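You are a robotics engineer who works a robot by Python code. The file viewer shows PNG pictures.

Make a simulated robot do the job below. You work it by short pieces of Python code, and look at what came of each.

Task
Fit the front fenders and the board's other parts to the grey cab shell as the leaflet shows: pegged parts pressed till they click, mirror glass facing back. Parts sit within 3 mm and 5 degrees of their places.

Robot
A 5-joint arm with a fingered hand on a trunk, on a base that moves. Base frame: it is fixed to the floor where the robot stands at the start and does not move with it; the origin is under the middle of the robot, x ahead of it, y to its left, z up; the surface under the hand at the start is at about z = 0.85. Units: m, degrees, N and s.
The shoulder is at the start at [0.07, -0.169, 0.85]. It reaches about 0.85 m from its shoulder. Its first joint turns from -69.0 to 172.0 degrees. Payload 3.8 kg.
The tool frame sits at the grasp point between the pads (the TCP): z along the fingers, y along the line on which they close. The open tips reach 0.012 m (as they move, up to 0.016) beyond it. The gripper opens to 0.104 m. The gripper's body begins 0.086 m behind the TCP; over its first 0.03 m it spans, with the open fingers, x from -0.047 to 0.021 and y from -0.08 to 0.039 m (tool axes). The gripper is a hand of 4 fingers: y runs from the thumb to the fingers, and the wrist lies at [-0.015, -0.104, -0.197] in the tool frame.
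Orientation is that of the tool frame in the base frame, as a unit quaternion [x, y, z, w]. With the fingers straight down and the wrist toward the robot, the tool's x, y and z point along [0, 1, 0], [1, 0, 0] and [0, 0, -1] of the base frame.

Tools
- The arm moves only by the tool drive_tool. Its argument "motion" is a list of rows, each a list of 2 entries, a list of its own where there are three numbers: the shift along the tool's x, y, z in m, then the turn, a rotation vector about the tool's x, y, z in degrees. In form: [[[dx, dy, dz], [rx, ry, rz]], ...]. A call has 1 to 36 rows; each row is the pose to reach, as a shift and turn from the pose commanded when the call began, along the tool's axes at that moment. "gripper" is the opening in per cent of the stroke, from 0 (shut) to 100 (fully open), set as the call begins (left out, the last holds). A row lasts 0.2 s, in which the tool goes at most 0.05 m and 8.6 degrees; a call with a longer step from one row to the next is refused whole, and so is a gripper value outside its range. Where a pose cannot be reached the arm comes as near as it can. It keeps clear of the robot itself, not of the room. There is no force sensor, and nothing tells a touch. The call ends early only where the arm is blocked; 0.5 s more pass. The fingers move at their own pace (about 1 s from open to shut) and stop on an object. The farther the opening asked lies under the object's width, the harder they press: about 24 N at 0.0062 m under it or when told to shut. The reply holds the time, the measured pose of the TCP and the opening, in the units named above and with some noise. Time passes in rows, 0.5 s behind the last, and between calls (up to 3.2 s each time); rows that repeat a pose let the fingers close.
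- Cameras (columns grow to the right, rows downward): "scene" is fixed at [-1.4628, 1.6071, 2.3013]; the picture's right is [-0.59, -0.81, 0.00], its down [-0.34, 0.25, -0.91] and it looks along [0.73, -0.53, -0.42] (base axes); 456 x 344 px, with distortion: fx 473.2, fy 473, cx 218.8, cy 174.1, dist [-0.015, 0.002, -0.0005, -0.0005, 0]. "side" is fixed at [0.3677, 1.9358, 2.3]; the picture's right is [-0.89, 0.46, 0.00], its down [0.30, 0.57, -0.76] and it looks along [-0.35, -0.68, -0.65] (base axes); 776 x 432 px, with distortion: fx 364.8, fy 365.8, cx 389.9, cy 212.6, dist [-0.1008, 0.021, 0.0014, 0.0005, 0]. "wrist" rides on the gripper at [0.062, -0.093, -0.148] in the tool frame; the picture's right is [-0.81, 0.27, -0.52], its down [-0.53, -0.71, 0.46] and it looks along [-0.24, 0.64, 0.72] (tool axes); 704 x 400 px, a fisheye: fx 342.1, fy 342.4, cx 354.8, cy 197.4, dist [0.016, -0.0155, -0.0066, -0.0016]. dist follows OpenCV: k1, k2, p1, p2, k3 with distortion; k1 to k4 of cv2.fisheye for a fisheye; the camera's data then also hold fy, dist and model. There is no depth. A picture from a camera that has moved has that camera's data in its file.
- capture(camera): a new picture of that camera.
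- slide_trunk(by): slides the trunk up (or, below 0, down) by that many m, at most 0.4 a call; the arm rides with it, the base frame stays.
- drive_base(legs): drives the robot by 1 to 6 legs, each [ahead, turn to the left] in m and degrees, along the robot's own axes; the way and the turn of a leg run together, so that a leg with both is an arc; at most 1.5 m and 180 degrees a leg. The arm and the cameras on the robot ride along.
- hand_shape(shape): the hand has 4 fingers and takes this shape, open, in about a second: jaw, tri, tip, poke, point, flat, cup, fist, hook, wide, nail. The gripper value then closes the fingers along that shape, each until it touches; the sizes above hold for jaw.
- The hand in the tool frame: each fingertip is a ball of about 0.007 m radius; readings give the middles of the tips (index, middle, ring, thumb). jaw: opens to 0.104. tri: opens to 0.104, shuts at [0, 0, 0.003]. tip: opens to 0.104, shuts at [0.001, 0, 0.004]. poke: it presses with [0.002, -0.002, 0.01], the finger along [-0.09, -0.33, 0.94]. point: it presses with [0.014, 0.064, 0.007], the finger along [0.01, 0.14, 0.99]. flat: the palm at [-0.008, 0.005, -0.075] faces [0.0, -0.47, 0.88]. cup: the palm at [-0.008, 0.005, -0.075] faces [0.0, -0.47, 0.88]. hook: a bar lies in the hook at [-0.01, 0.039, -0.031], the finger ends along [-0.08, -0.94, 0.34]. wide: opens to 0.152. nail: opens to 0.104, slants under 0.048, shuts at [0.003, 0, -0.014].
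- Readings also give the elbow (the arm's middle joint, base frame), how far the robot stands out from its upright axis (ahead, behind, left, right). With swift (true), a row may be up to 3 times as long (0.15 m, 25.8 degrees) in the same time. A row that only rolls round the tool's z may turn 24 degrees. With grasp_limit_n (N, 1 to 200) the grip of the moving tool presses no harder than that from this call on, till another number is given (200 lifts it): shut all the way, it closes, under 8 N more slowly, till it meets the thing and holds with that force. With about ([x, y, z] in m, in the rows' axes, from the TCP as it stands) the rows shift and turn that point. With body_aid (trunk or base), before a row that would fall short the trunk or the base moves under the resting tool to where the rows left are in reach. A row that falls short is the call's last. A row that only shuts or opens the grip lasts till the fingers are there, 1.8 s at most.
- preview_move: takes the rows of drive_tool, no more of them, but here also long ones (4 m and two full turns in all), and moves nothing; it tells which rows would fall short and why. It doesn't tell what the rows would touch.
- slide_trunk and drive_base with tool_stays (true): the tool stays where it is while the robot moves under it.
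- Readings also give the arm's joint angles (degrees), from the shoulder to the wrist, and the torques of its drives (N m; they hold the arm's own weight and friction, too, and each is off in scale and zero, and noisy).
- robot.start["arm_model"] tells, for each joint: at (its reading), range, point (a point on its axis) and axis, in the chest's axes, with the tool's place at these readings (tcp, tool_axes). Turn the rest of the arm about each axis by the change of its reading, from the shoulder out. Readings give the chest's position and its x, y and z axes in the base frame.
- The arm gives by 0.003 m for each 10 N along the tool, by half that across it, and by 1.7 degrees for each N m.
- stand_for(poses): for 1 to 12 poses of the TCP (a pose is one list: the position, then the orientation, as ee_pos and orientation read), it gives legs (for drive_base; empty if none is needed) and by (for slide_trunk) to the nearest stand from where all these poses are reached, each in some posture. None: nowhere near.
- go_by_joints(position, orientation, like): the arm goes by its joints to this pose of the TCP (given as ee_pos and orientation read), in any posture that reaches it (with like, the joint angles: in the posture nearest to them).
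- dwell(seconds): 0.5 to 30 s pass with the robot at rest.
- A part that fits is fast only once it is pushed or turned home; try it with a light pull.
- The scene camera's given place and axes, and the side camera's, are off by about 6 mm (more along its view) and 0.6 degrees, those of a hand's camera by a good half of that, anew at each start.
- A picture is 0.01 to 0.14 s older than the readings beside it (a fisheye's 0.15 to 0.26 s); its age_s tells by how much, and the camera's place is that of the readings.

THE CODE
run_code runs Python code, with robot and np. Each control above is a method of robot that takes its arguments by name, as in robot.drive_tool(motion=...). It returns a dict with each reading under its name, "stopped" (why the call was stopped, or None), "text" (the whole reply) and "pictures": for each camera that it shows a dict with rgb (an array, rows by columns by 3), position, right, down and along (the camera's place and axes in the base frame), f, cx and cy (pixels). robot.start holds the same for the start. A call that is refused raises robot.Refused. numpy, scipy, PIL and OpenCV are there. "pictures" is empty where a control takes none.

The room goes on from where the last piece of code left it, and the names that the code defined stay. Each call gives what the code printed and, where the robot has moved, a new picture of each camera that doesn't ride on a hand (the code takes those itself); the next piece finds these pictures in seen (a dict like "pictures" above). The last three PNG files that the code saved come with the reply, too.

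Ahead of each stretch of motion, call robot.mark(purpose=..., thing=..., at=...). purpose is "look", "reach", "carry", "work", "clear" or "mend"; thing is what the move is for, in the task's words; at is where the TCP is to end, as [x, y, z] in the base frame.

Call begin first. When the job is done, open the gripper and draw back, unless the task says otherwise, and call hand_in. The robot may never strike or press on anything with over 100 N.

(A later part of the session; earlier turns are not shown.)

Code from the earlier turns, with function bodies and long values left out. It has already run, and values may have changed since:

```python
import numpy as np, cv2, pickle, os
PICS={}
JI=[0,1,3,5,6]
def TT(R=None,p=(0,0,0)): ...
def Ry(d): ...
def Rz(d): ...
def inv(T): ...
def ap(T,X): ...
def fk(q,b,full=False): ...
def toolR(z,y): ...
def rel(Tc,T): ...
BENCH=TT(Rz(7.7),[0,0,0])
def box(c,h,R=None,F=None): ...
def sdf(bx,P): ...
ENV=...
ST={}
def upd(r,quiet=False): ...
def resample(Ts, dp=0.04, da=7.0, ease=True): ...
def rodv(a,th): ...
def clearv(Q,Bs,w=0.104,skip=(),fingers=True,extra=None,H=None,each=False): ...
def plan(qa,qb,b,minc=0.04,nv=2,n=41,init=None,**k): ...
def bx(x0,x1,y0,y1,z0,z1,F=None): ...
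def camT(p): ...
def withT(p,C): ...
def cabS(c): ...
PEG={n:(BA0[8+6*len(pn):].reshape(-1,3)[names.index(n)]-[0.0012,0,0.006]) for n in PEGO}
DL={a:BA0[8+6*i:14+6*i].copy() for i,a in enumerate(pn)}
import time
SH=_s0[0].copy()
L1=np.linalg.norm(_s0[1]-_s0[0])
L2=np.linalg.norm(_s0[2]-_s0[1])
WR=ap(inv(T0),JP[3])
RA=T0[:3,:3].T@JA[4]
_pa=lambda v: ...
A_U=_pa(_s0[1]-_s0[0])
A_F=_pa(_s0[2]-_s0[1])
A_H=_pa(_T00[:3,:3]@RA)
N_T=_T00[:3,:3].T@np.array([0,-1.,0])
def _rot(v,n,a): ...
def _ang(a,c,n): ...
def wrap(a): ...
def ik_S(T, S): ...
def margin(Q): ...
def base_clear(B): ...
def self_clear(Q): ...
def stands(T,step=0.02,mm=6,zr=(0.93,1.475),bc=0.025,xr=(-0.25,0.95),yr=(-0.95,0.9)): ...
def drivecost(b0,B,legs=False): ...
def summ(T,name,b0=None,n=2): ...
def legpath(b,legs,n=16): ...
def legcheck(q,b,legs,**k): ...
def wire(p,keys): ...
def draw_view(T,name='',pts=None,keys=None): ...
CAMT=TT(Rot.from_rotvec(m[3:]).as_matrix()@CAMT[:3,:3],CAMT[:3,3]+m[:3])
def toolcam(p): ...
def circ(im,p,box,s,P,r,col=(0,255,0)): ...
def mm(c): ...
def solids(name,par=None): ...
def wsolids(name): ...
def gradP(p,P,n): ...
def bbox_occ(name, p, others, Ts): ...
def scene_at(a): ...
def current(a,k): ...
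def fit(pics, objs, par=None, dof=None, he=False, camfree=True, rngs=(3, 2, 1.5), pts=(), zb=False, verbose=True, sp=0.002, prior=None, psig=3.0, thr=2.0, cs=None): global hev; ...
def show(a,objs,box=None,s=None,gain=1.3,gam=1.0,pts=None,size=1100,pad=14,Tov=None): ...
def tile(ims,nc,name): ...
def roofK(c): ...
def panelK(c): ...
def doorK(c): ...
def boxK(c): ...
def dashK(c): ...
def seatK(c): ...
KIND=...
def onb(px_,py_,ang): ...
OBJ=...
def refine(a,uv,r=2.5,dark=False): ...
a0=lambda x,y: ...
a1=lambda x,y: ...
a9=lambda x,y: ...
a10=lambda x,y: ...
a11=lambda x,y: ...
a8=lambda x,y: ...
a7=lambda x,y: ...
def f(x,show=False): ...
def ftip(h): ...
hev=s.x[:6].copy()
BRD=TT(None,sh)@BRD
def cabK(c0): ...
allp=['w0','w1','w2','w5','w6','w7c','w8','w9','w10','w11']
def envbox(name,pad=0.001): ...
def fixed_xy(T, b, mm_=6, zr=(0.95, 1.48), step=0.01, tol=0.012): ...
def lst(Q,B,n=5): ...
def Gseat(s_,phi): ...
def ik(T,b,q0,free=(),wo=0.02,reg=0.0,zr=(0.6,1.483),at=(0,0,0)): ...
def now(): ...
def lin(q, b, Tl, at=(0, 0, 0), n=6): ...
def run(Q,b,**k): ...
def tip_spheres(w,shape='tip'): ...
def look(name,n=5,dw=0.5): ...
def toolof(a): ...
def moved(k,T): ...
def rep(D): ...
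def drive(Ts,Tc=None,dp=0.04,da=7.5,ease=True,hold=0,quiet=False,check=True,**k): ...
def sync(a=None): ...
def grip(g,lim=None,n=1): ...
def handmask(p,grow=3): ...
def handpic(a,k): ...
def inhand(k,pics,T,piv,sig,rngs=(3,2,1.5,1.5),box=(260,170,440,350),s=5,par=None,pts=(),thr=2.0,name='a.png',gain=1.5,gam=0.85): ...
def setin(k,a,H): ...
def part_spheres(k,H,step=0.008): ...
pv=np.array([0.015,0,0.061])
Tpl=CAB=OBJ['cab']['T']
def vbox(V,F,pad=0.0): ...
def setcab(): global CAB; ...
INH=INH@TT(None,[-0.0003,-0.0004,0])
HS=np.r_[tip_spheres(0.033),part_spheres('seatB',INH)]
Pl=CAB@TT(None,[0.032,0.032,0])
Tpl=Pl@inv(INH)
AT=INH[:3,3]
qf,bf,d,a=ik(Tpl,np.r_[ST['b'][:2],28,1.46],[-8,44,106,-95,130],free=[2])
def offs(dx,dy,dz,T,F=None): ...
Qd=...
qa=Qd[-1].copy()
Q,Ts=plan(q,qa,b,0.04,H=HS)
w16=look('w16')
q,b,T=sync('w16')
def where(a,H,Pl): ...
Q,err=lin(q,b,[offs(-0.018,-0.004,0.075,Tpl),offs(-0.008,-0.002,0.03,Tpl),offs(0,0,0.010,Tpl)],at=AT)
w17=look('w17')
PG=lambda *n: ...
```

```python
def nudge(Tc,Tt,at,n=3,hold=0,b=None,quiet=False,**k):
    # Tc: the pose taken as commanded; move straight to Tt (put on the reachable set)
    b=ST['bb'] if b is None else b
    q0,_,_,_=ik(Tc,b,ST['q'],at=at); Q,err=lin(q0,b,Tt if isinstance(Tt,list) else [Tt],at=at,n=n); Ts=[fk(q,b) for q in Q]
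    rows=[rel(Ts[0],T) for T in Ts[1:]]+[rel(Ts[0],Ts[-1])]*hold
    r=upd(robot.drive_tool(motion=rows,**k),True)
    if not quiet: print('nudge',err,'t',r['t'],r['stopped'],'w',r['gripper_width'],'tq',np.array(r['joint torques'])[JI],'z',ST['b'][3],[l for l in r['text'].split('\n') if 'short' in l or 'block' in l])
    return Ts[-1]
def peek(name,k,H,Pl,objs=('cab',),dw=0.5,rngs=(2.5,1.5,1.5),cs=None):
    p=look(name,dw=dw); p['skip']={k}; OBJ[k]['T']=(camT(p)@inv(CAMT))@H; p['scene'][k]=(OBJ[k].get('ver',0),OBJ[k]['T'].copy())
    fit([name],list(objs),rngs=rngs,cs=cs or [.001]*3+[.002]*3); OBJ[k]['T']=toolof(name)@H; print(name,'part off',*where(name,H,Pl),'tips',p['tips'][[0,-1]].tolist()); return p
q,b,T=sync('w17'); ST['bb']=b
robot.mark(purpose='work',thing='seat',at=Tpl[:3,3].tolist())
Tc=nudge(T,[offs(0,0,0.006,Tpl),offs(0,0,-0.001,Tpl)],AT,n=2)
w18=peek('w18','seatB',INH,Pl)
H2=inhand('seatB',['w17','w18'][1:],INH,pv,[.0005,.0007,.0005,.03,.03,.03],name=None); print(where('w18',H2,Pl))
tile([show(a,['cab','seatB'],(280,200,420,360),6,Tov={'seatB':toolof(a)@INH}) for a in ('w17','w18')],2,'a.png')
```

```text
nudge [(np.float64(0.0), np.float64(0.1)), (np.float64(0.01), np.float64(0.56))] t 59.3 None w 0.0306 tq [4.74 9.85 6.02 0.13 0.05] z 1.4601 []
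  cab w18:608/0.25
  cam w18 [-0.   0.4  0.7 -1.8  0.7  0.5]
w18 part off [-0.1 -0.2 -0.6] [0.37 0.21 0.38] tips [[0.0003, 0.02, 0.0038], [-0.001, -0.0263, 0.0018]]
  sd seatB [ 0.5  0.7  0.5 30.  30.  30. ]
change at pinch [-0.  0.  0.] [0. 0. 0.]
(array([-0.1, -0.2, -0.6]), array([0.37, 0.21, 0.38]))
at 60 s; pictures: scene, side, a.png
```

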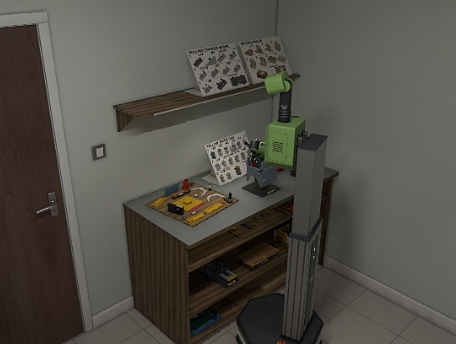

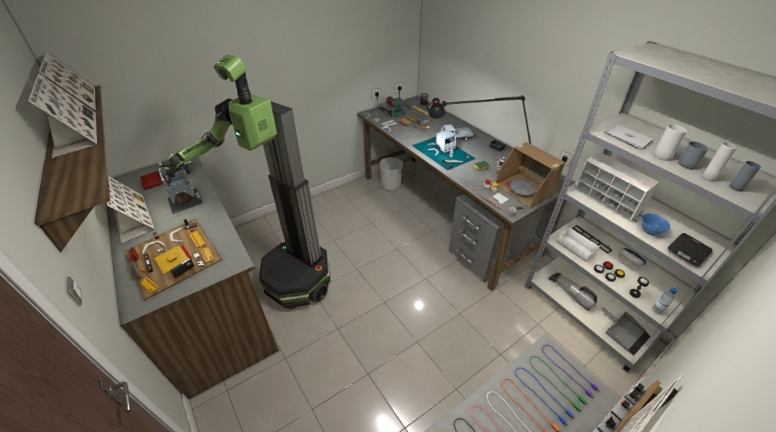

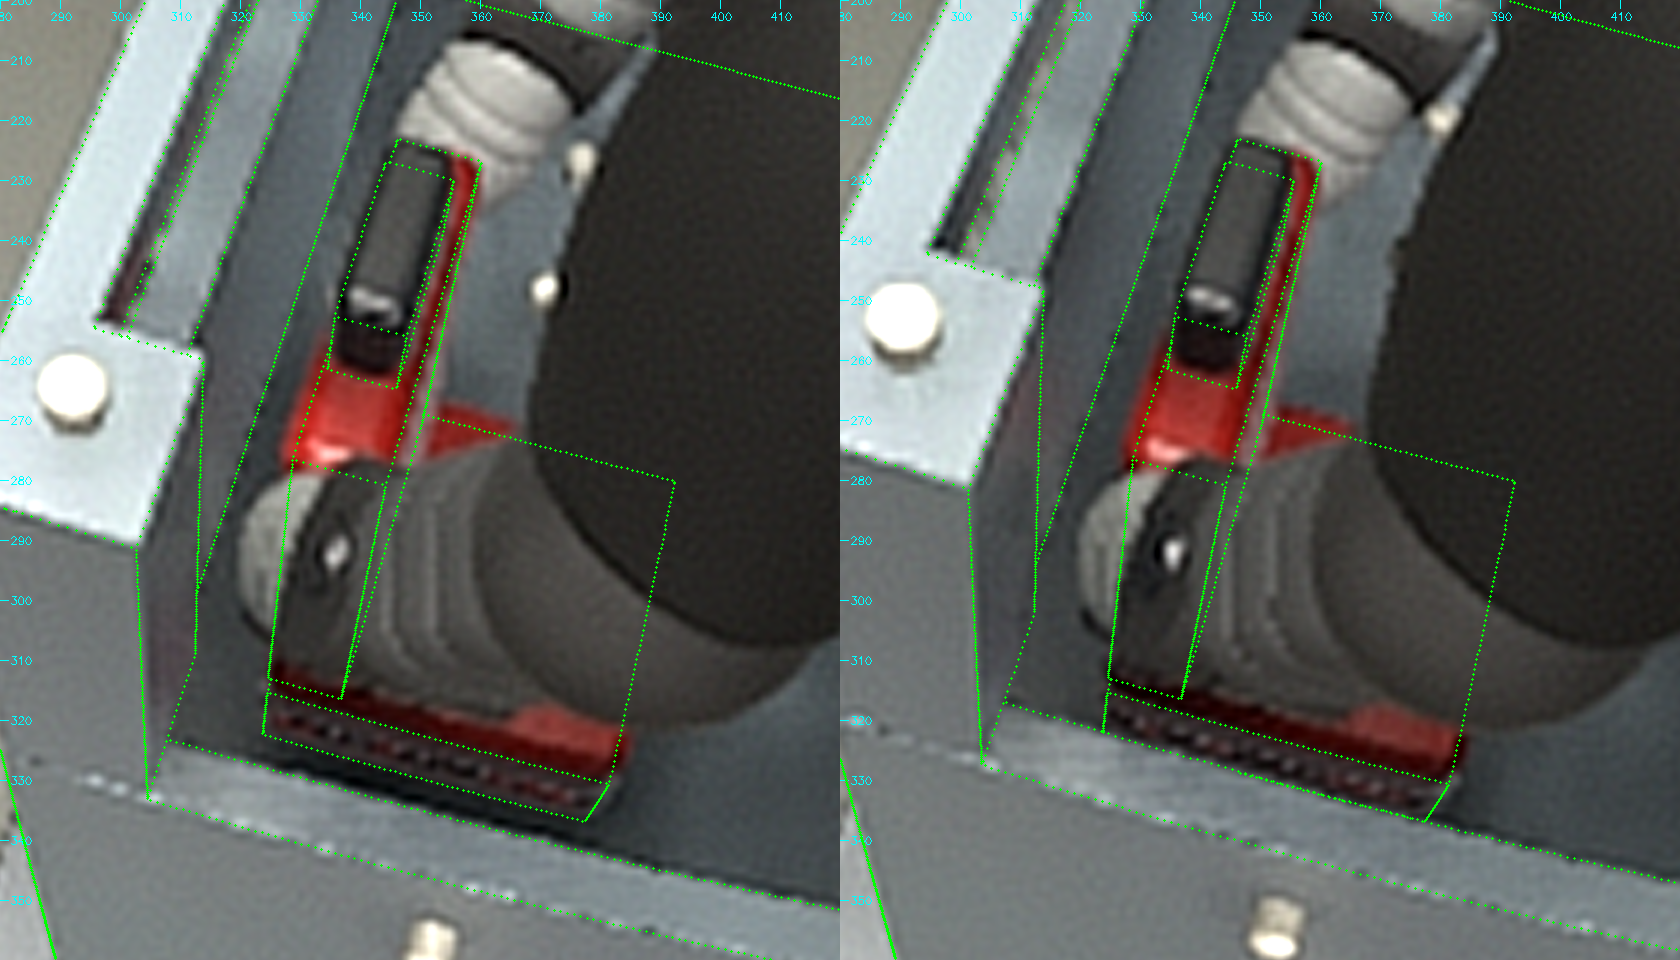

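```python
def handpic(a,k):
    n='h_'+a; p=withT(PICS[a],CAMT); p['scene']={k:(OBJ[k].get('ver',0),OBJ[k]['T'])}; p['skip']=(); PICS[n]=p; DL[n]=np.zeros(6); return n
def seated(a,k,Pl,dof=(2,),T0_=None,sig=None,rngs=(2.5,1.5,1.5),piv=None,thr=2.0):
    # pose of part k relative to its place, measured in picture a
    p=PICS[a]; sk=p.get('skip',set()); p['skip']=set(sk)-{k}; OBJ[k]['T']=(Pl if T0_ is None else T0_).copy(); p['scene'][k]=(OBJ[k].get('ver',0),OBJ[k]['T'].copy())
    if piv is not None: OBJ[k]['piv']=np.array(piv)
    st=fit([a],[k],dof={k:list(dof)},camfree=False,rngs=rngs,sp=0.001,prior={k:sig or [.002,.002,.003,.05,.05,.05]},verbose=False,thr=thr); p['skip']=sk; OBJ[k].pop('piv',None)
    r=np.concatenate(st[(a,k)]) if (a,k) in st else np.zeros(1); print(a,k,'seated',*rep(inv(Pl)@OBJ[k]['T']),'n',len(r),'res %.2f'%np.median(np.abs(r))); return OBJ[k]['T'].copy()
seated('w17','seatB',Pl,T0_=Pl@TT(None,[0,0,0.01])); seated('w18','seatB',Pl)
Tc=nudge(Tc,offs(0,0,-0.005,Tpl),AT,n=2)
w19=peek('w19','seatB',INH,Pl); seated('w19','seatB',Pl); seated('w19','seatB',Pl,dof=range(6)); seated('w18','seatB',Pl,dof=range(6))
tile([show(a,['cab','seatB'],(280,200,420,360),6,Tov={'seatB':Pl}) for a in ('w18','w19')],2,'a.png')
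```

```text
w17 seatB seated [ 0.    0.   10.85] [0. 0. 0.] n 250 res 0.49
w18 seatB seated [0.   0.   0.55] [0. 0. 0.] n 251 res 0.54
nudge [(np.float64(0.01), np.float64(0.82))] t 60.5 None w 0.0306 tq [ 3.74 10.15  5.18  0.23  0.07] z 1.4584 []
  cab w19:606/0.26
  cam w19 [-0.4  1.3  1.1 -1.8  0.6 -0.4]
w19 part off [-0.2   0.73 -2.16] [0.54 0.04 0.49] tips [[0.0003, 0.02, 0.0038], [-0.001, -0.0263, 0.0018]]
w19 seatB seated [ 0.    0.   -1.74] [0. 0. 0.] n 206 res 0.83
w19 seatB seated [0.67 2.74 6.66] [-0.94 -0.87  0.53] n 212 res 0.43
w18 seatB seated [ 1.1  -0.18 -2.06] [ 1.61 -0.94  1.16] n 220 res 0.42
at 61 s; pictures: scene, side, a.png
```

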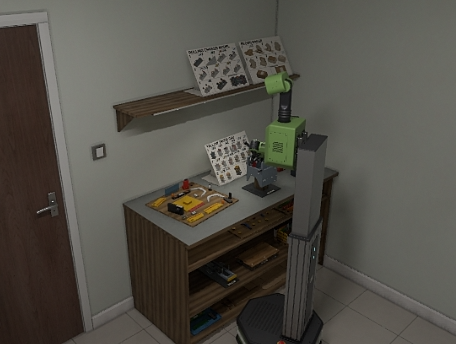

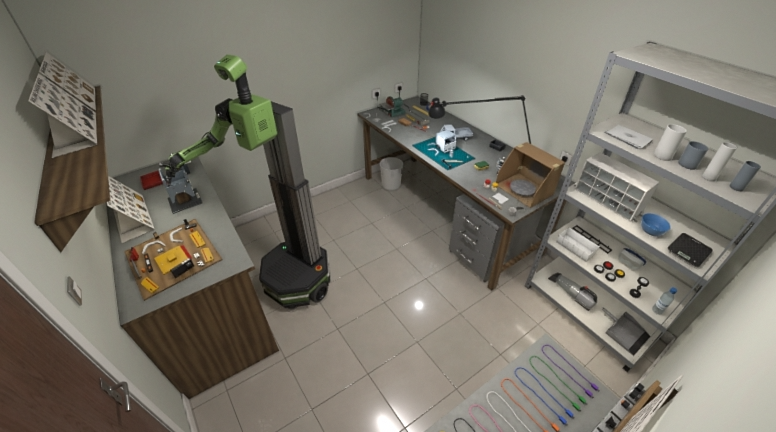

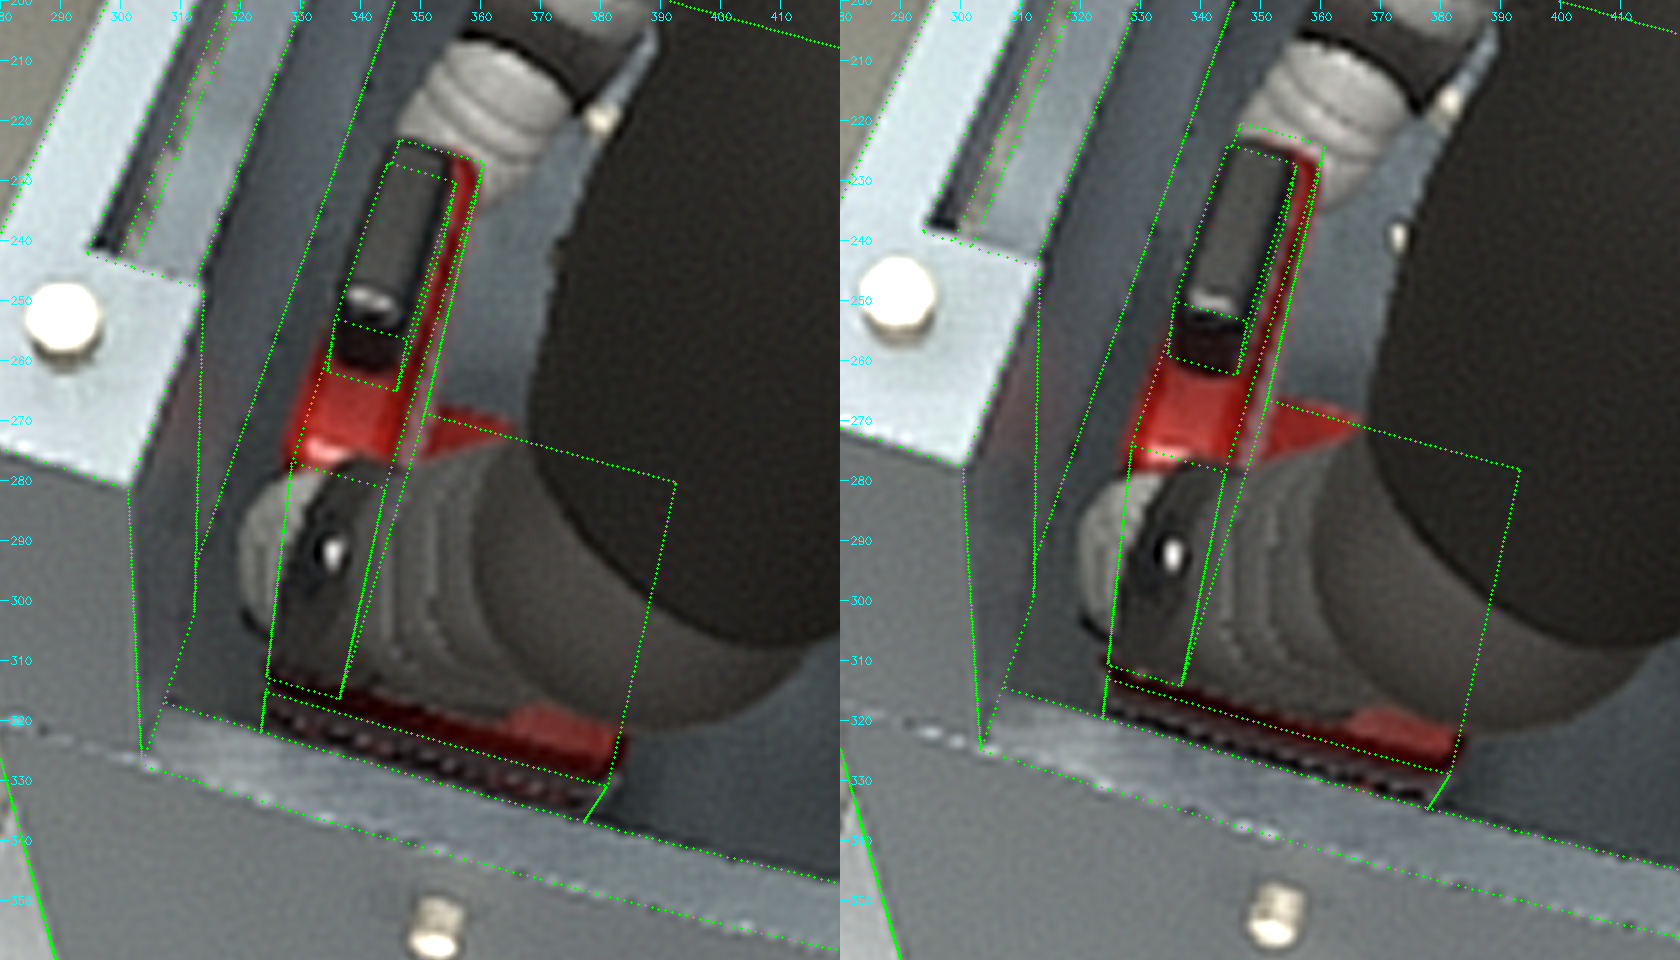

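```python
Tc=nudge(Tc,offs(0,0,-0.008,Tpl),AT,n=1)
w20=peek('w20','seatB',INH,Pl)
Tc=nudge(Tc,offs(0,0,0.0,Tpl),AT,n=2)
w21=peek('w21','seatB',INH,Pl)
tile([show(a,['cab','seatB'],(280,200,420,360),6,Tov={'seatB':Pl}) for a in ('w20','w21')],2,'a.png')
```

```text
nudge [(np.float64(0.01), np.float64(1.02))] t 61.5 None w 0.0307 tq [ 1.76  8.25  3.38 -0.06 -0.09] z 1.4597 []
  cab w20:622/0.27
  cam w20 [-1.   1.2  1.6 -2.1  1.8 -0.2]
w20 part off [-0.27  0.84 -2.91] [ 0.66 -0.09  0.58] tips [[0.0005, 0.02, 0.0031], [-0.0003, -0.0263, 0.0018]]
nudge [(np.float64(0.01), np.float64(0.49))] t 62.7 None w 0.0294 tq [ 6.35 13.09  6.54 -0.1   0.19] z 1.4585 []
  cab w21:614/0.27
  cam w21 [-0.8  1.1  0.9 -1.8  0.7 -1.6]
w21 part off [-0.55  0.27 -1.11] [0.35 0.25 0.43] tips [[0.0001, 0.02, 0.0037], [-0.0008, -0.0263, 0.0019]]
at 63 s; pictures: scene, side, a.png
```

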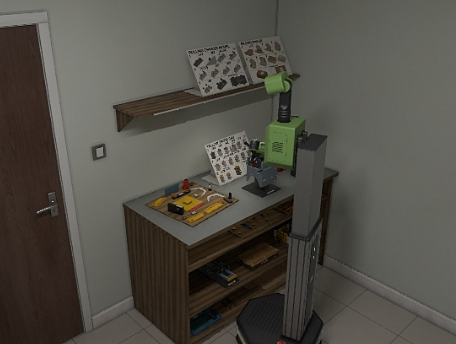

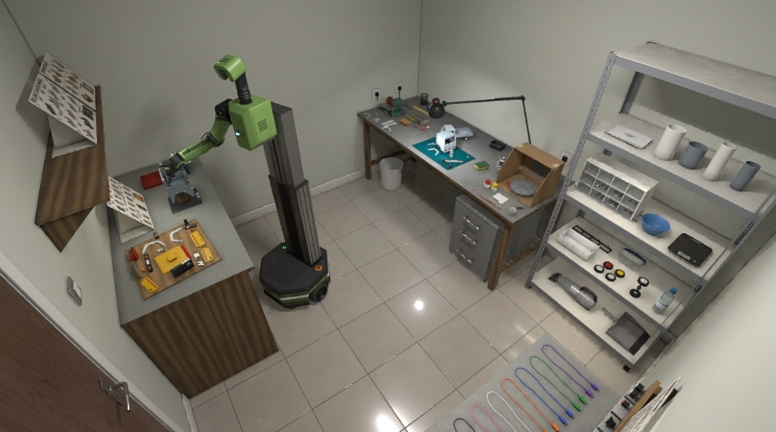

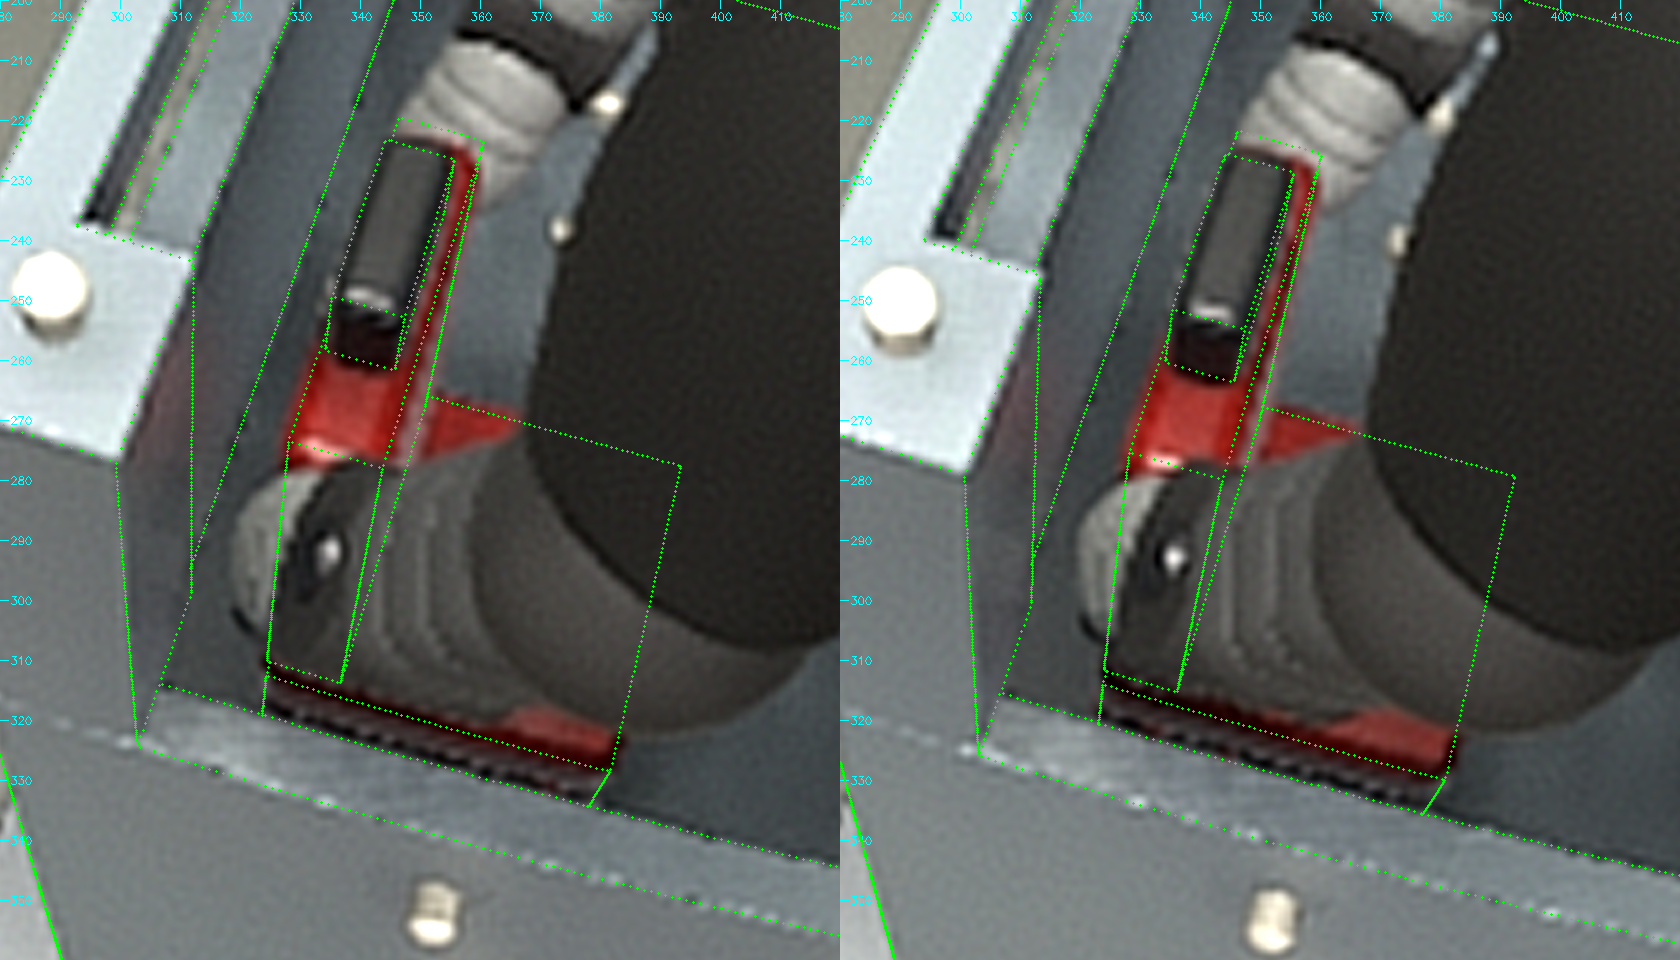

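```python
lib11=r'''
def ik_B(Ts,B):
    # Ts (n,4,4) or (4,4), B (n,4) or (4,): best branch; returns q and heading residual (deg)
    Ts=np.array(Ts); B=np.array(B,float); n_=max(len(Ts) if Ts.ndim==3 else 1,len(B) if B.ndim==2 else 1); Ts=np.broadcast_to(Ts,(n_,4,4)); B=np.broadcast_to(B,(n_,4))
    th=np.radians(B[:,2]); c,s=np.cos(th),np.sin(th); S=np.c_[B[:,0]+c*SH[0]-s*SH[1],B[:,1]+s*SH[0]+c*SH[1],B[:,3]+SH[2]]
    R=Ts[:,:3,:3]; W=Ts[:,:3,3]+R@WR; a=R@RA; d=W-S; L=np.linalg.norm(d,axis=1); ok=(L<L1+L2-1e-4)&(L>0.15); d=d/L[:,None]; L=np.clip(L,0.15,L1+L2-1e-4)
    bq=np.zeros((n_,5)); bg=np.full(n_,999.); lx=lambda w:c*w[:,0]+s*w[:,1]; ly=lambda w:-s*w[:,0]+c*w[:,1]
    for sg in (1,-1):
        n=np.cross(d,a); n=sg*n/(np.linalg.norm(n,axis=1)[:,None]+1e-12)
        al=np.arccos((L1**2+L**2-L2**2)/(2*L1*L)); u=_rot(d,n,-al); f=(d*L[:,None]-L1*u)/L2; v=_rot(u,n,np.full(n_,-np.radians(A_U))); j=-np.cross(n,v)
        q3=_ang(u,f,n)-(A_F-A_U); q5=wrap(_ang(f,a,n)-(A_H-A_F)); q6=_ang(n,R@N_T,a)
        q0=np.arctan2(-j[:,2],-lx(j)); q1=np.arctan2(-ly(v),lx(v)*np.sin(q0)-v[:,2]*np.cos(q0)); Q=np.c_[np.degrees(q0),np.degrees(q1),q3,q5,q6]
        g=np.degrees(np.arcsin(np.clip(ly(j),-1,1))); good=ok&(margin(Q)>0)&(np.abs(g)<np.abs(bg)); bq[good]=Q[good]; bg[good]=g[good]
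    return bq,bg
def TTv(R,p):
    n=max(len(R) if np.ndim(R)==3 else 1,len(p) if np.ndim(p)==2 else 1); T=np.zeros((n,4,4)); T[:,3,3]=1; T[:,:3,:3]=R; T[:,:3,3]=p; return T
'''
open('lib11.py','w').write(lib11); exec(lib11)
def G1(psi): return TT(toolR([0,0,-1],[-1,0,0])@Ry(psi),[0.015,0,0.060])@TT(None,[-0.0003,0.0005,-0.0038])
def G2(phi): return TT(toolR([np.sin(np.radians(phi)),0,-np.cos(np.radians(phi))],[0,-1,0]),[0.015,0,0.060])@TT(None,[-0.0003,0.002,-0.0038])
b=ST['b']; out=[]
spots=np.array([[x,y] for x in np.arange(0.53,0.61,0.02) for y in np.arange(-0.2,0.38,0.02)]); sp=ap(BENCH,np.c_[spots,np.full(len(spots),0.85)])
sp=sp[sdf(ENV['board'],sp+[0,0,0.01])>0.035]; sp=np.r_[sp,[OBJ['seatB']['T0'][:3,3]]]
yaws=np.arange(-180,180,2.); I,J=np.meshgrid(np.arange(len(sp)),np.arange(len(yaws)),indexing='ij'); F=TTv(rodv([0,0,1],np.radians(yaws[J.ravel()])),sp[I.ravel()])
for psi in (-30,-20,-10,0,10,20,30):
    Q,B=fixed_xy(OBJ['seatA']['T']@G1(psi),b,step=0.03,mm_=8); print(psi); lst(Q,B,3)
    for q1,b1 in zip(Q,B):
        b1=np.r_[b[:2],b1[2:]]; q2,g2=ik_B(F@G1(psi),b1); k=np.where((np.abs(g2)<0.8)&(margin(q2)>10))[0]
        if len(k)==0: continue
        for phi in (22,27,32):
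            q3,g3=ik_B(F[k]@G2(phi),b1)
            for i in np.where((np.abs(g3)<0.8)&(margin(q3)>10))[0]: out.append((np.abs(q1-q2[k[i]]).max()+np.abs(q3[i]-q2[k[i]]).max()+np.abs(q3[i]-qf).max(),psi,phi,b1,F[k[i]],q1,q2[k[i]],q3[i]))
out.sort(key=lambda t:t[0]); print(len(out))
for o in out[:8]: print(round(o[0]),o[1],o[2],o[3].round(2),o[4][:3,3],round(np.degrees(np.arctan2(o[4][1,0],o[4][0,0]))),*[x.round(0) for x in o[5:]])
```

```text
-30
   q [ 37.  63.  25. -74.  36.] b [ 0.178 -0.    83.207  1.24 ] m [13.]
   q [ 43.  69.  41. -90.  27.] b [ 0.178  0.002 81.501  1.12 ] m [25.]
   q [ 51.  86.  33. -92.  16.] b [ 0.177  0.003 93.192  1.   ] m [21.]
-20
   q [ 40.  55.  24. -64.  41.] b [ 0.178 -0.001 76.341  1.3  ] m [12.]
   q [ 49.  61.  48. -91.  29.] b [ 0.178 -0.002 73.681  1.12 ] m [24.]
   q [ 61.  87.  37. -94.  16.] b [ 0.177  0.003 91.988  0.97 ] m [21.]
-10
   q [ 44.  47.  26. -58.  43.] b [ 0.178  0.002 67.329  1.33 ] m [14.]
   q [ 52.  49.  51. -87.  33.] b [ 0.178  0.003 63.233  1.15 ] m [28.]
   q [ 68.  74.  47. -99.  20.] b [ 0.178 -0.    81.196  0.97 ] m [16.]
0
   q [ 48.  37.  28. -54.  42.] b [ 0.178  0.    56.998  1.33 ] m [16.]
   q [ 60.  40.  52. -86.  33.] b [ 0.177 -0.003 54.907  1.12 ] m [29.]
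   q [ 74.  59.  52. -99.  24.] b [ 0.178 -0.003 68.95   0.97 ] m [16.]
10
   q [ 56.  25.  29. -51.  39.] b [ 0.178 -0.    44.172  1.3  ] m [17.]
   q [ 62.  25.  47. -75.  35.] b [ 0.178 -0.    42.12   1.15 ] m [35.]
   q [ 78.  40.  51. -94.  29.] b [ 0.178 -0.001 53.504  0.97 ] m [21.]
20
   q [111. 123.  34. -74.   4.] b [  0.179  -0.001 119.383   1.06 ] m [22.]
   q [ 71.   9.  25. -55.  35.] b [ 0.178  0.    27.082  1.18 ] m [13.]
   q [ 86.  16.  36. -80.  33.] b [ 0.179  0.002 33.378  0.97 ] m [24.]
30
   q [136. 124.  25. -54. -11.] b [  0.177   0.001 114.596   1.24 ] m [13.]
   q [128. 121.  39. -71.  -2.] b [  0.177   0.001 116.701   1.12 ] m [26.]
   q [117. 108.  47. -87.   7.] b [  0.177   0.002 108.426   0.97 ] m [28.]
0
at 63 s; pictures: none, as the robot has not moved
```

```python
out=[]; t=time.time()
for h in np.arange(10,100,5.):
  for z in (1.2,1.26,1.32,1.38):
    b1=np.r_[b[:2],h,z]
    for phi in (22,30):
        q3,g3=ik_B(F@G2(phi),b1); k=np.where((np.abs(g3)<0.7)&(margin(q3)>10))[0]
        if len(k)==0: continue
        for psi in (-20,-10,0,10,20):
            q2,g2=ik_B(F[k]@G1(psi),b1)
            for i in np.where((np.abs(g2)<0.7)&(margin(q2)>10))[0]: out.append((np.abs(q3[k[i]]-q2[i]).max()+0.5*np.abs(q3[k[i]]-qf).max()+0.5*np.abs(q2[i]-[48,37,28,-54,42]).max()+abs(z-1.38)*300,psi,phi,b1,F[k[i]],q2[i],q3[k[i]]))
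out.sort(key=lambda t:t[0]); print(len(out),time.time()-t)
for o in out[:12]: print(round(o[0]),o[1],o[2],o[3].round(2),o[4][:3,3],round(np.degrees(np.arctan2(o[4][1,0],o[4][0,0]))),*[x.round(0) for x in o[5:]])
print(np.degrees(np.arctan2(OBJ['seatA']['T'][1,0],OBJ['seatA']['T'][0,0])))
```

```text
7 8.548549890518188
205 20 30 [ 0.18  0.   95.    1.32] [0.868  0.4029 0.8557] 114 [ 31.  49.  41. -94. 133.] [-47.  83.  63.   0. 154.]
240 10 22 [ 0.18  0.   95.    1.32] [0.522  0.3935 0.85  ] -156 [-19.  40. 131. -97.  93.] [-54.  97. 101.  18.  95.]
243 10 30 [ 0.18  0.   90.    1.26] [0.868  0.4029 0.8557] 128 [  36.   49.   51. -102.  110.] [-46.  91.  62.  15. 148.]
246 10 30 [ 0.18  0.   90.    1.26] [0.868  0.4029 0.8557] 130 [  35.   49.   54. -102.  109.] [-45.  91.  60.  18. 147.]
256 10 30 [ 0.18  0.   95.    1.32] [0.5247 0.3737 0.85  ] -158 [-23.  42. 133. -97.  98.] [-54.  94.  97.  27.  98.]
256 -10 22 [ 0.18  0.   95.    1.26] [0.868  0.4029 0.8557] 148 [ 40.  54.  38. -98.  80.] [-48.  90.  49.  35. 132.]
260 20 22 [ 0.18  0.   95.    1.26] [0.4941 0.4503 0.85  ] -158 [  -8.   36.  134. -102.   93.] [-47. 107. 104.  15. 108.]
171.3589060060534
at 63 s; pictures: none, as the robot has not moved
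```

```python
spots=np.array([[x,y] for x in (0.54,0.58) for y in np.arange(-0.18,0.38,0.04)]); sp=ap(BENCH,np.c_[spots,np.full(len(spots),0.85)])
sp=sp[sdf(ENV['board'],sp+[0,0,0.01])>0.035]; sp=np.r_[sp,[OBJ['seatB']['T0'][:3,3]]]
yaws=np.arange(20,170,1.5); I,J=np.meshgrid(np.arange(len(sp)),np.arange(len(yaws)),indexing='ij'); F=TTv(rodv([0,0,1],np.radians(yaws[J.ravel()])),sp[I.ravel()])
PK={psi:fixed_xy(OBJ['seatA']['T']@G1(psi),b,step=0.03,mm_=8) for psi in (-30,-20,-10,0,10,20,30)}
out=[]; t=time.time(); jc=lambda a,c:np.abs(np.array(a)-c).max(-1)/30
for h in np.arange(0,110,4.):
  for z in (1.08,1.14,1.2,1.26,1.32,1.38,1.44):
    b1=np.r_[b[:2],h,z]
    for psi in PK:
        q2,g2=ik_B(F@G1(psi),b1); k=np.where((np.abs(g2)<0.8)&(margin(q2)>8))[0]
        if len(k)==0: continue
        Qp,Bp=PK[psi]
        for phi in np.arange(20,36,2.5):
            q3,g3=ik_B(F[k]@G2(phi),b1)
            for i in np.where((np.abs(g3)<0.8)&(margin(q3)>8))[0]:
                c1=jc(Qp,q2[k[i]])+np.abs(Bp[:,2]-h)/40+np.abs(Bp[:,3]-z)/0.12+np.abs(Bp[:,3]-1.46)/0.12+np.abs(Bp[:,2]-28)/40+jc(Qp,qf); j=c1.argmin()
                out.append((c1[j]+jc(q2[k[i]],q3[i])+jc(q3[i],qf)+abs(z-1.44)/0.12+abs(h-22)/40,psi,phi,b1,F[k[i]],q2[k[i]],q3[i],Qp[j],Bp[j]))
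out.sort(key=lambda t:t[0]); print(len(out),time.time()-t)
for o in out[:12]: print(round(o[0],1),o[1],o[2],o[3].round(2),o[4][:3,3],round(np.degrees(np.arctan2(o[4][1,0],o[4][0,0]))),*[x.round(0) for x in o[5:8]],o[8][2:].round(2))
```

```text
56 16.263943195343018
18.0 10 22.5 [ 0.18  0.   96.    1.32] [0.868  0.4029 0.8557] 119 [ 39.  51.  28. -91. 119.] [-54.  89.  63.   1. 155.] [ 56.  25.  29. -51.  39.] [44.17  1.3 ]
18.1 10 25.0 [ 0.18  0.   96.    1.32] [0.868  0.4029 0.8557] 119 [ 39.  51.  28. -91. 119.] [-51.  86.  62.   3. 153.] [ 56.  25.  29. -51.  39.] [44.17  1.3 ]
18.1 10 20.0 [ 0.18  0.   96.    1.32] [0.868  0.4029 0.8557] 119 [ 39.  51.  28. -91. 119.] [-58.  92.  64.  -0. 158.] [ 56.  25.  29. -51.  39.] [44.17  1.3 ]
18.2 10 27.5 [ 0.18  0.   96.    1.32] [0.868  0.4029 0.8557] 119 [ 39.  51.  28. -91. 119.] [-48.  84.  61.   5. 151.] [ 56.  25.  29. -51.  39.] [44.17  1.3 ]
18.4 10 30.0 [ 0.18  0.   96.    1.32] [0.868  0.4029 0.8557] 119 [ 39.  51.  28. -91. 119.] [-45.  81.  60.   7. 149.] [ 56.  25.  29. -51.  39.] [44.17  1.3 ]
18.5 10 32.5 [ 0.18  0.   96.    1.32] [0.868  0.4029 0.8557] 119 [ 39.  51.  28. -91. 119.] [-42.  79.  58.   9. 147.] [ 56.  25.  29. -51.  39.] [44.17  1.3 ]
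18.7 10 35.0 [ 0.18  0.   96.    1.32] [0.868  0.4029 0.8557] 119 [ 39.  51.  28. -91. 119.] [-40.  77.  56.  11. 146.] [ 56.  25.  29. -51.  39.] [44.17  1.3 ]
19.0 10 20.0 [ 0.18  0.   88.    1.26] [0.868  0.4029 0.8557] 134 [  34.   48.   56. -101.  106.] [-53. 101.  64.  13. 147.] [ 56.  25.  29. -51.  39.] [44.17  1.3 ]
19.0 10 20.0 [ 0.18  0.   88.    1.26] [0.868  0.4029 0.8557] 136 [  33.   48.   58. -101.  105.] [-52. 100.  63.  15. 145.] [ 56.  25.  29. -51.  39.] [44.17  1.3 ]
19.3 0 27.5 [ 0.18  0.   92.    1.26] [0.868  0.4029 0.8557] 136 [  40.   51.   43. -101.   96.] [-46.  90.  57.  23. 142.] [ 48.  37.  28. -54.  42.] [57.    1.33]
19.4 0 27.5 [ 0.18  0.   92.    1.26] [0.868  0.4029 0.8557] 137 [  39.   51.   45. -101.   95.] [-46.  90.  55.  25. 141.] [ 48.  37.  28. -54.  42.] [57.    1.33]
19.5 0 30.0 [ 0.18  0.   92.    1.26] [0.868  0.4029 0.8557] 136 [  40.   51.   43. -101.   96.] [-44.  89.  55.  26. 142.] [ 48.  37.  28. -54.  42.] [57.    1.33]
at 63 s; pictures: none, as the robot has not moved
```

```python
robot.mark(purpose='clear',thing='seat',at=offs(-0.025,0,0.12,Tpl)[:3,3].tolist())
Tc=nudge(Tc,offs(0,0,-0.0015,Tpl),AT,n=1,hold=1,gripper=45); print(ST['r']['fingertips'])
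moved('seatB',Pl); ENV['seatB']=envbox('seatB')
q,b,T=sync(); Q,err=lin(q,b,[offs(-0.012,0,0.012,Tpl),offs(-0.022,-0.002,0.05,Tpl),offs(-0.03,-0.004,0.095,Tpl)]); print(err,clearv(Q,b,each=True,H=tip_spheres(0.047)))
run(Q,b,dp=0.03); w22=look('w22'); w22['skip']={'seatB'}; fit(['w22'],['cab'],cs=[.001]*3+[.002]*3); seated('w22','seatB',Pl,dof=range(6)); OBJ['seatB']['T']=Pl
tile([show('w22',['cab','seatB'],(240,130,510,400),4.5)],1,'a.png')
Fs=TT(Rz(119),OBJ['seatB']['T0'][:3,3]); print(ap(inv(BRD),Fs[:3,3]))
for dxy in ([0,0],[0.006,0.004],[0.01,0.008]):
    F1=TT(None,BRD[:3,:3]@np.r_[dxy,0])@Fs; V=ap(F1,part_spheres('seatA',np.eye(4))[:,:3])
    print(dxy,{k:round(sdf(envbox(k,0),V).min(),4) for k in ('dash','doorL','roof')},ap(inv(BRD),V)[:,1].max(),
      [round((sdf(ENV['dashb'],ap(F1@G,H[:,:3]))-H[:,3]).min(),4) for G,H in ((G1(10),tip_spheres(0.03)),(G2(27),tip_spheres(0.052)))])
```

```text
nudge [(np.float64(0.01), np.float64(0.59))] t 64.1 None w 0.0425 tq [ 5.57 10.41  6.41  0.21  0.03] z 1.4594 []
[[-0.0002, 0.0267, 0.0041], [-0.0084, -0.0022, -0.056], [-0.0256, -0.0052, -0.0645], [-0.0009, -0.0318, 0.0034]]
[(np.float64(0.01), np.float64(0.69)), (np.float64(0.07), np.float64(4.12)), (np.float64(0.16), np.float64(8.05))] {'c_floor': 0.0558, 'c_front': 0.0494, 'c_rear': 0.0102, 'c_sideL': 0.005, 'c_rpL': 0.0023, 'c_fpL': 0.0172, 'c_brkL': 0.056, 'c_sideR': 0.0589, 'c_rpR': 0.0425, 'seatB': -0.0003}
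rows 5 t 65.5 q [  -7.6   51.2  121.7 -114.4  130.2] z 1.4593 w 0.0467 tq [ 5.81 11.47  5.2   0.08 -0.04] err [-1.4  1.8 -1.3] [-0.  -0.1  0.1]
  cab w22:649/0.20
  cam w22 [ 0.2  2.2  1.7 -4.1  0.1 -1.1]
w22 seatB seated [-0.93  1.67  2.53] [-0.08  0.15 -0.09] n 560 res 0.30
[ 0.2954  0.3995 -0.0009]
[0, 0] {'dash': np.float64(0.0249), 'doorL': np.float64(0.0231), 'roof': np.float64(0.0364)} 0.42241546138979147 [np.float64(0.0247), np.float64(0.0061)]
[0.006, 0.004] {'dash': np.float64(0.0315), 'doorL': np.float64(0.0163), 'roof': np.float64(0.0401)} 0.4264154613897914 [np.float64(0.0267), np.float64(0.0123)]
[0.01, 0.008] {'dash': np.float64(0.0361), 'doorL': np.float64(0.0115), 'roof': np.float64(0.044)} 0.4304154613897914 [np.float64(0.0287), np.float64(0.0167)]
at 66 s; pictures: scene, side, a.png
```

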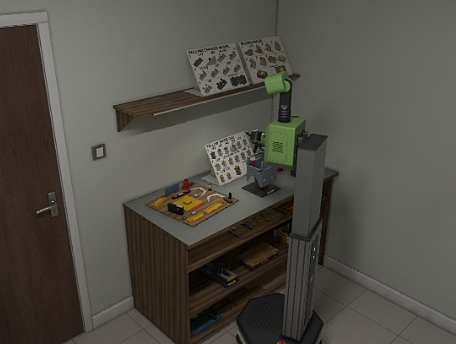

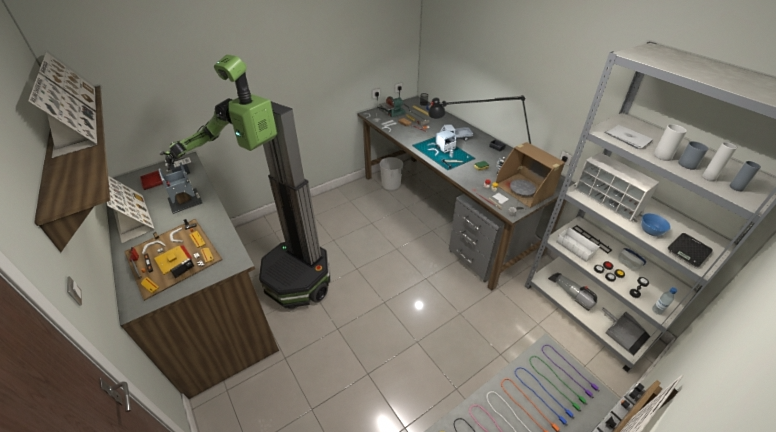

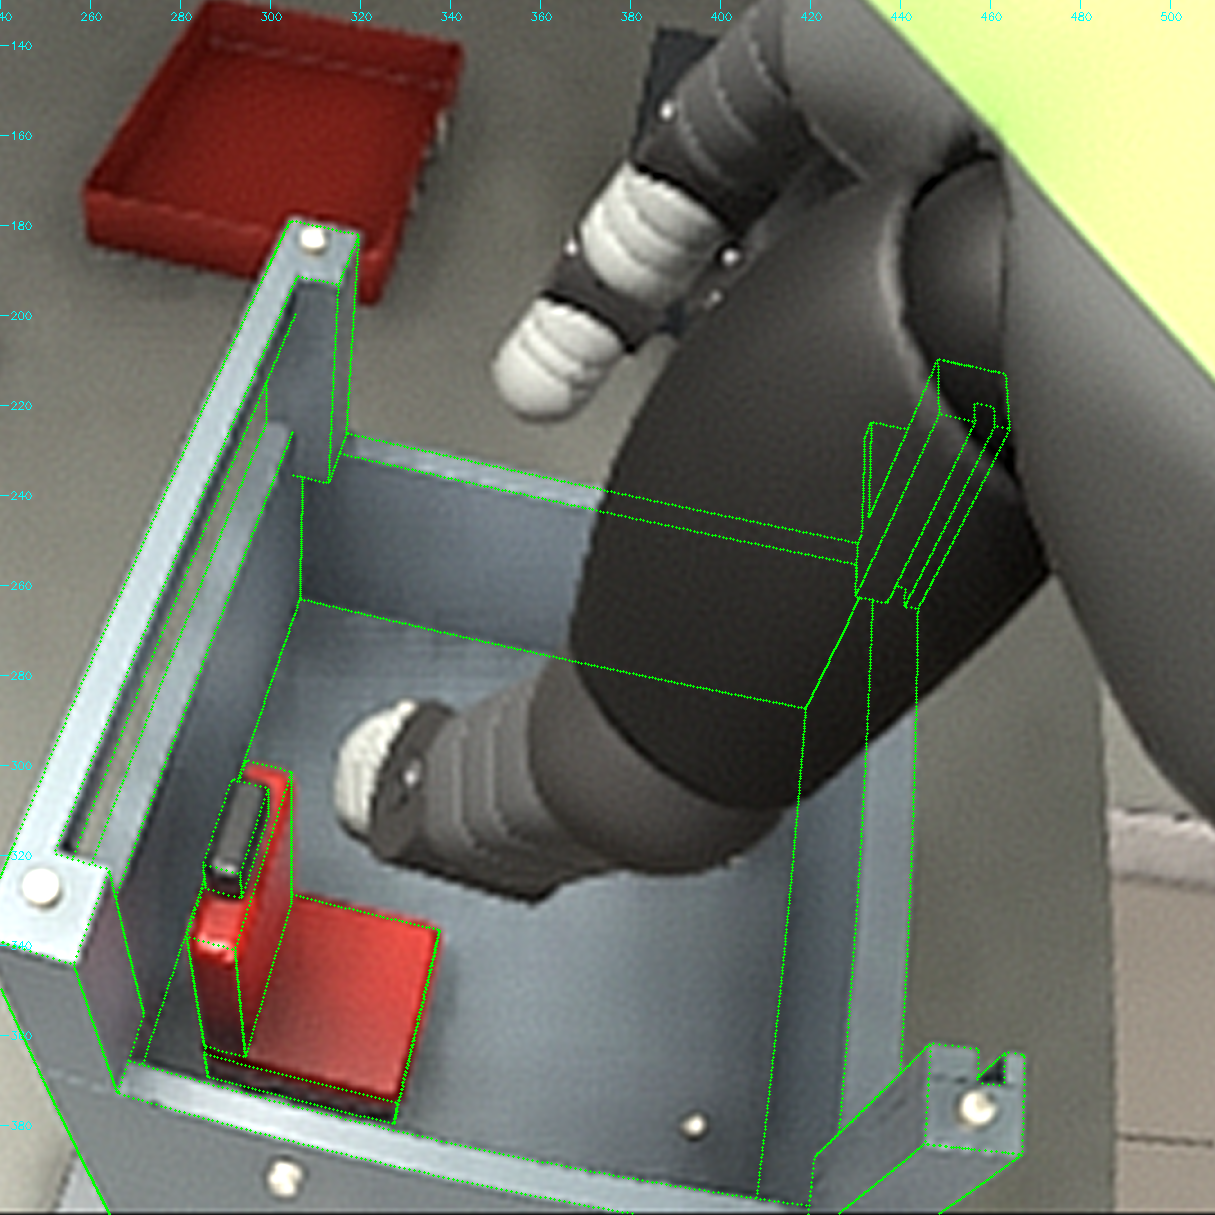

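```python
CSIG=[.0007]*3+[.0014]*3
allp+=['w13','w16','w17','w22']
BP=[k for k in OBJ if k not in('cab','seatB')]
fit(allp,[k for k in OBJ if k!='seatB'],par={'cab':True},dof={**{k:[0,1,5] for k in BP},'cab':[0,1,2,5]},he=True,zb=True,rngs=(1.5,1.5),psig=1.0,verbose=False)
print(hev*1000,OBJ['cab']['T'][:3,3],np.degrees(np.arctan2(*OBJ['cab']['T'][1::-1,0])),OBJ['roof']['T'][2,3],ftip(hev)*2)
for a in allp: print(a,(DL[a]*1000).round(1))
setcab(); OBJ['seatB']['T']=CAB@TT(None,[0.032,0.032,0]); ENV['seatB']=envbox('seatB')
Tg=OBJ['seatA']['T']@G1(10); b=ST['b']
qg,bg,d,a=ik(Tg,np.r_[b[:2],44,1.29],[56,25,29,-51,39],free=[2]); print(qg,bg,d,a,clearv([qg],bg,each=True,H=tip_spheres(0.04)))
Qa,err=lin(qg,bg,[TT(None,[0,0,0.05])@Tg]); qp=Qa[-1]; print(err,qp)
H=tip_spheres(0.047); print(legcheck(ST['q'],b,[[0,bg[2]-b[2]]],H=H))
bh=np.r_[bg[:3],b[3]]; Q,Ts=plan(ST['q'],qp,bh,0.04,H=H); print(clearv(Q,bh,each=True,H=H),len(resample(Ts)))
print(clearv(np.tile(qp,(10,1)),np.linspace(bh,bg,10),each=True,H=H))
```

```text
[ 2.2828  4.2854 -3.3567 -3.714   2.8778  0.3428] [ 0.7346 -0.2829  0.9754] 7.904386755222421 0.8563996652522645 [-0.5904 -1.151  -0.4129  0.404   1.2416 -1.5817 -1.5574  0.0531]
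w0 [ 0.5  0.7 -1.3  0.8 -0.6  1.5]
w1 [-0.2 -1.6  1.7  1.3 -0.4 -1.9]
w2 [ 2.8 -0.3 -0.6  1.2 -4.2  1.7]
w5 [ 0.8  1.6 -1.5 12.   1.7 -2.7]
w6 [  1.9  -2.5   2.5 -16.1 -17.1   9.7]
w7c [ 0.   0.9 -0.4  0.5  1.9 -0.1]
w8 [-0.4 -0.1 -1.1 -0.5  0.2  0.2]
w9 [ 1.  -0.   0.6  0.4 -0.7 -0.2]
w10 [-0.  -0.5 -1.2  2.2 -1.2  1.1]
w11 [ 0.3 -0.4 -0.3  1.1 -0.5  0.4]
w12 [ 0.  -0.3 -0.9 -1.   1.7  0.7]
w13 [-0.5 -0.6  0.5 -1.3 -0.4 -1.1]
w16 [-0.2  0.1 -0.3 -0.3 -0.8  0.1]
w17 [-0.3  1.   1.5 -0.9  1.2 -0.5]
w22 [ 0.1  1.6  1.1 -2.8  0.3 -0.6]
[ 56.1738  25.0339  30.648  -53.411   38.7471] [ 0.1773 -0.0002 43.6164  1.29  ] 4.742874840267547e-13 4.5777058756476506e-14 {'bench': 0.0599, 'board': 0.0449, 'parts': 0.0423, 'seatA': -0.0144, 'wind': 0.045}
[(np.float64(0.01), np.float64(0.9))] [ 55.9025  25.9176  41.1178 -63.8923  38.4565]
({'c_rear': 0.0413, 'c_rpL': 0.0365}, 0.069, array([ 0.1773, -0.0002, 43.6164,  1.4594]))
{} 11
{'seatA': 0.0252}
at 66 s; pictures: none, as the robot has not moved
```

```python
robot.mark(purpose='reach',thing='seat',at=Tg[:3,3].tolist())
upd(robot.drive_base(legs=[[0,round(bg[2]-b[2],1)]]))
q,b,T=sync(); Q,Ts=plan(q,qp,b,0.04,H=H); drive(Ts,gripper=38)
upd(robot.slide_trunk(by=round(1.29-ST['b'][3],4)),True)
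w23=look('w23'); w23['skip']={'seatA'}; fit(['w23'],['roof','bumper','doorL','hl2'],rngs=(3,2,1.5)); w23['skip']=set()
fit(['w0','w9','w12','w13','w23'],['seatA'],dof={'seatA':[0,1,5]},camfree=False,rngs=(2,1.5))
Tg=OBJ['seatA']['T']@G1(10); q,b,T=sync('w23'); print(ik(Tg,b,qg)[2:])
tile([show('w23',['seatA','bumper','roof','hl2'],(100,100,450,400),4)],1,'a.png')
```

```text
t 67.6 stop None tcp [0.7926, -0.0941, 1.1328] q [  -7.7   51.3  121.7 -114.5  130.2] b [ 0.1775  0.0002 43.8899  1.4594] w 0.0467 tq [ 4.95 10.06  5.79  0.08  0.05]
rows 11 t 70.2 q [ 55.2  26.   42.3 -64.8  38.9] z 1.4593 w 0.0388 tq [17.36  4.98  8.76  0.95  0.11] err [-1.7  1.2 -1.8] [-0.2  0.2 -0.2]
  bumper w23:250/0.57
  doorL w23:230/0.23
  cam w23 [-0.8  0.2 -0.3  0.1 -1.6 -0.9]
  seatA w0:269/0.40 w9:167/0.49 w12:272/0.40 w13:275/0.34 w23:188/0.69
  sd seatA [0.08 0.11 5.48]
(np.float64(0.002751077042347731), np.float64(0.18135551001242456))
at 73 s; pictures: scene, side, a.png
```

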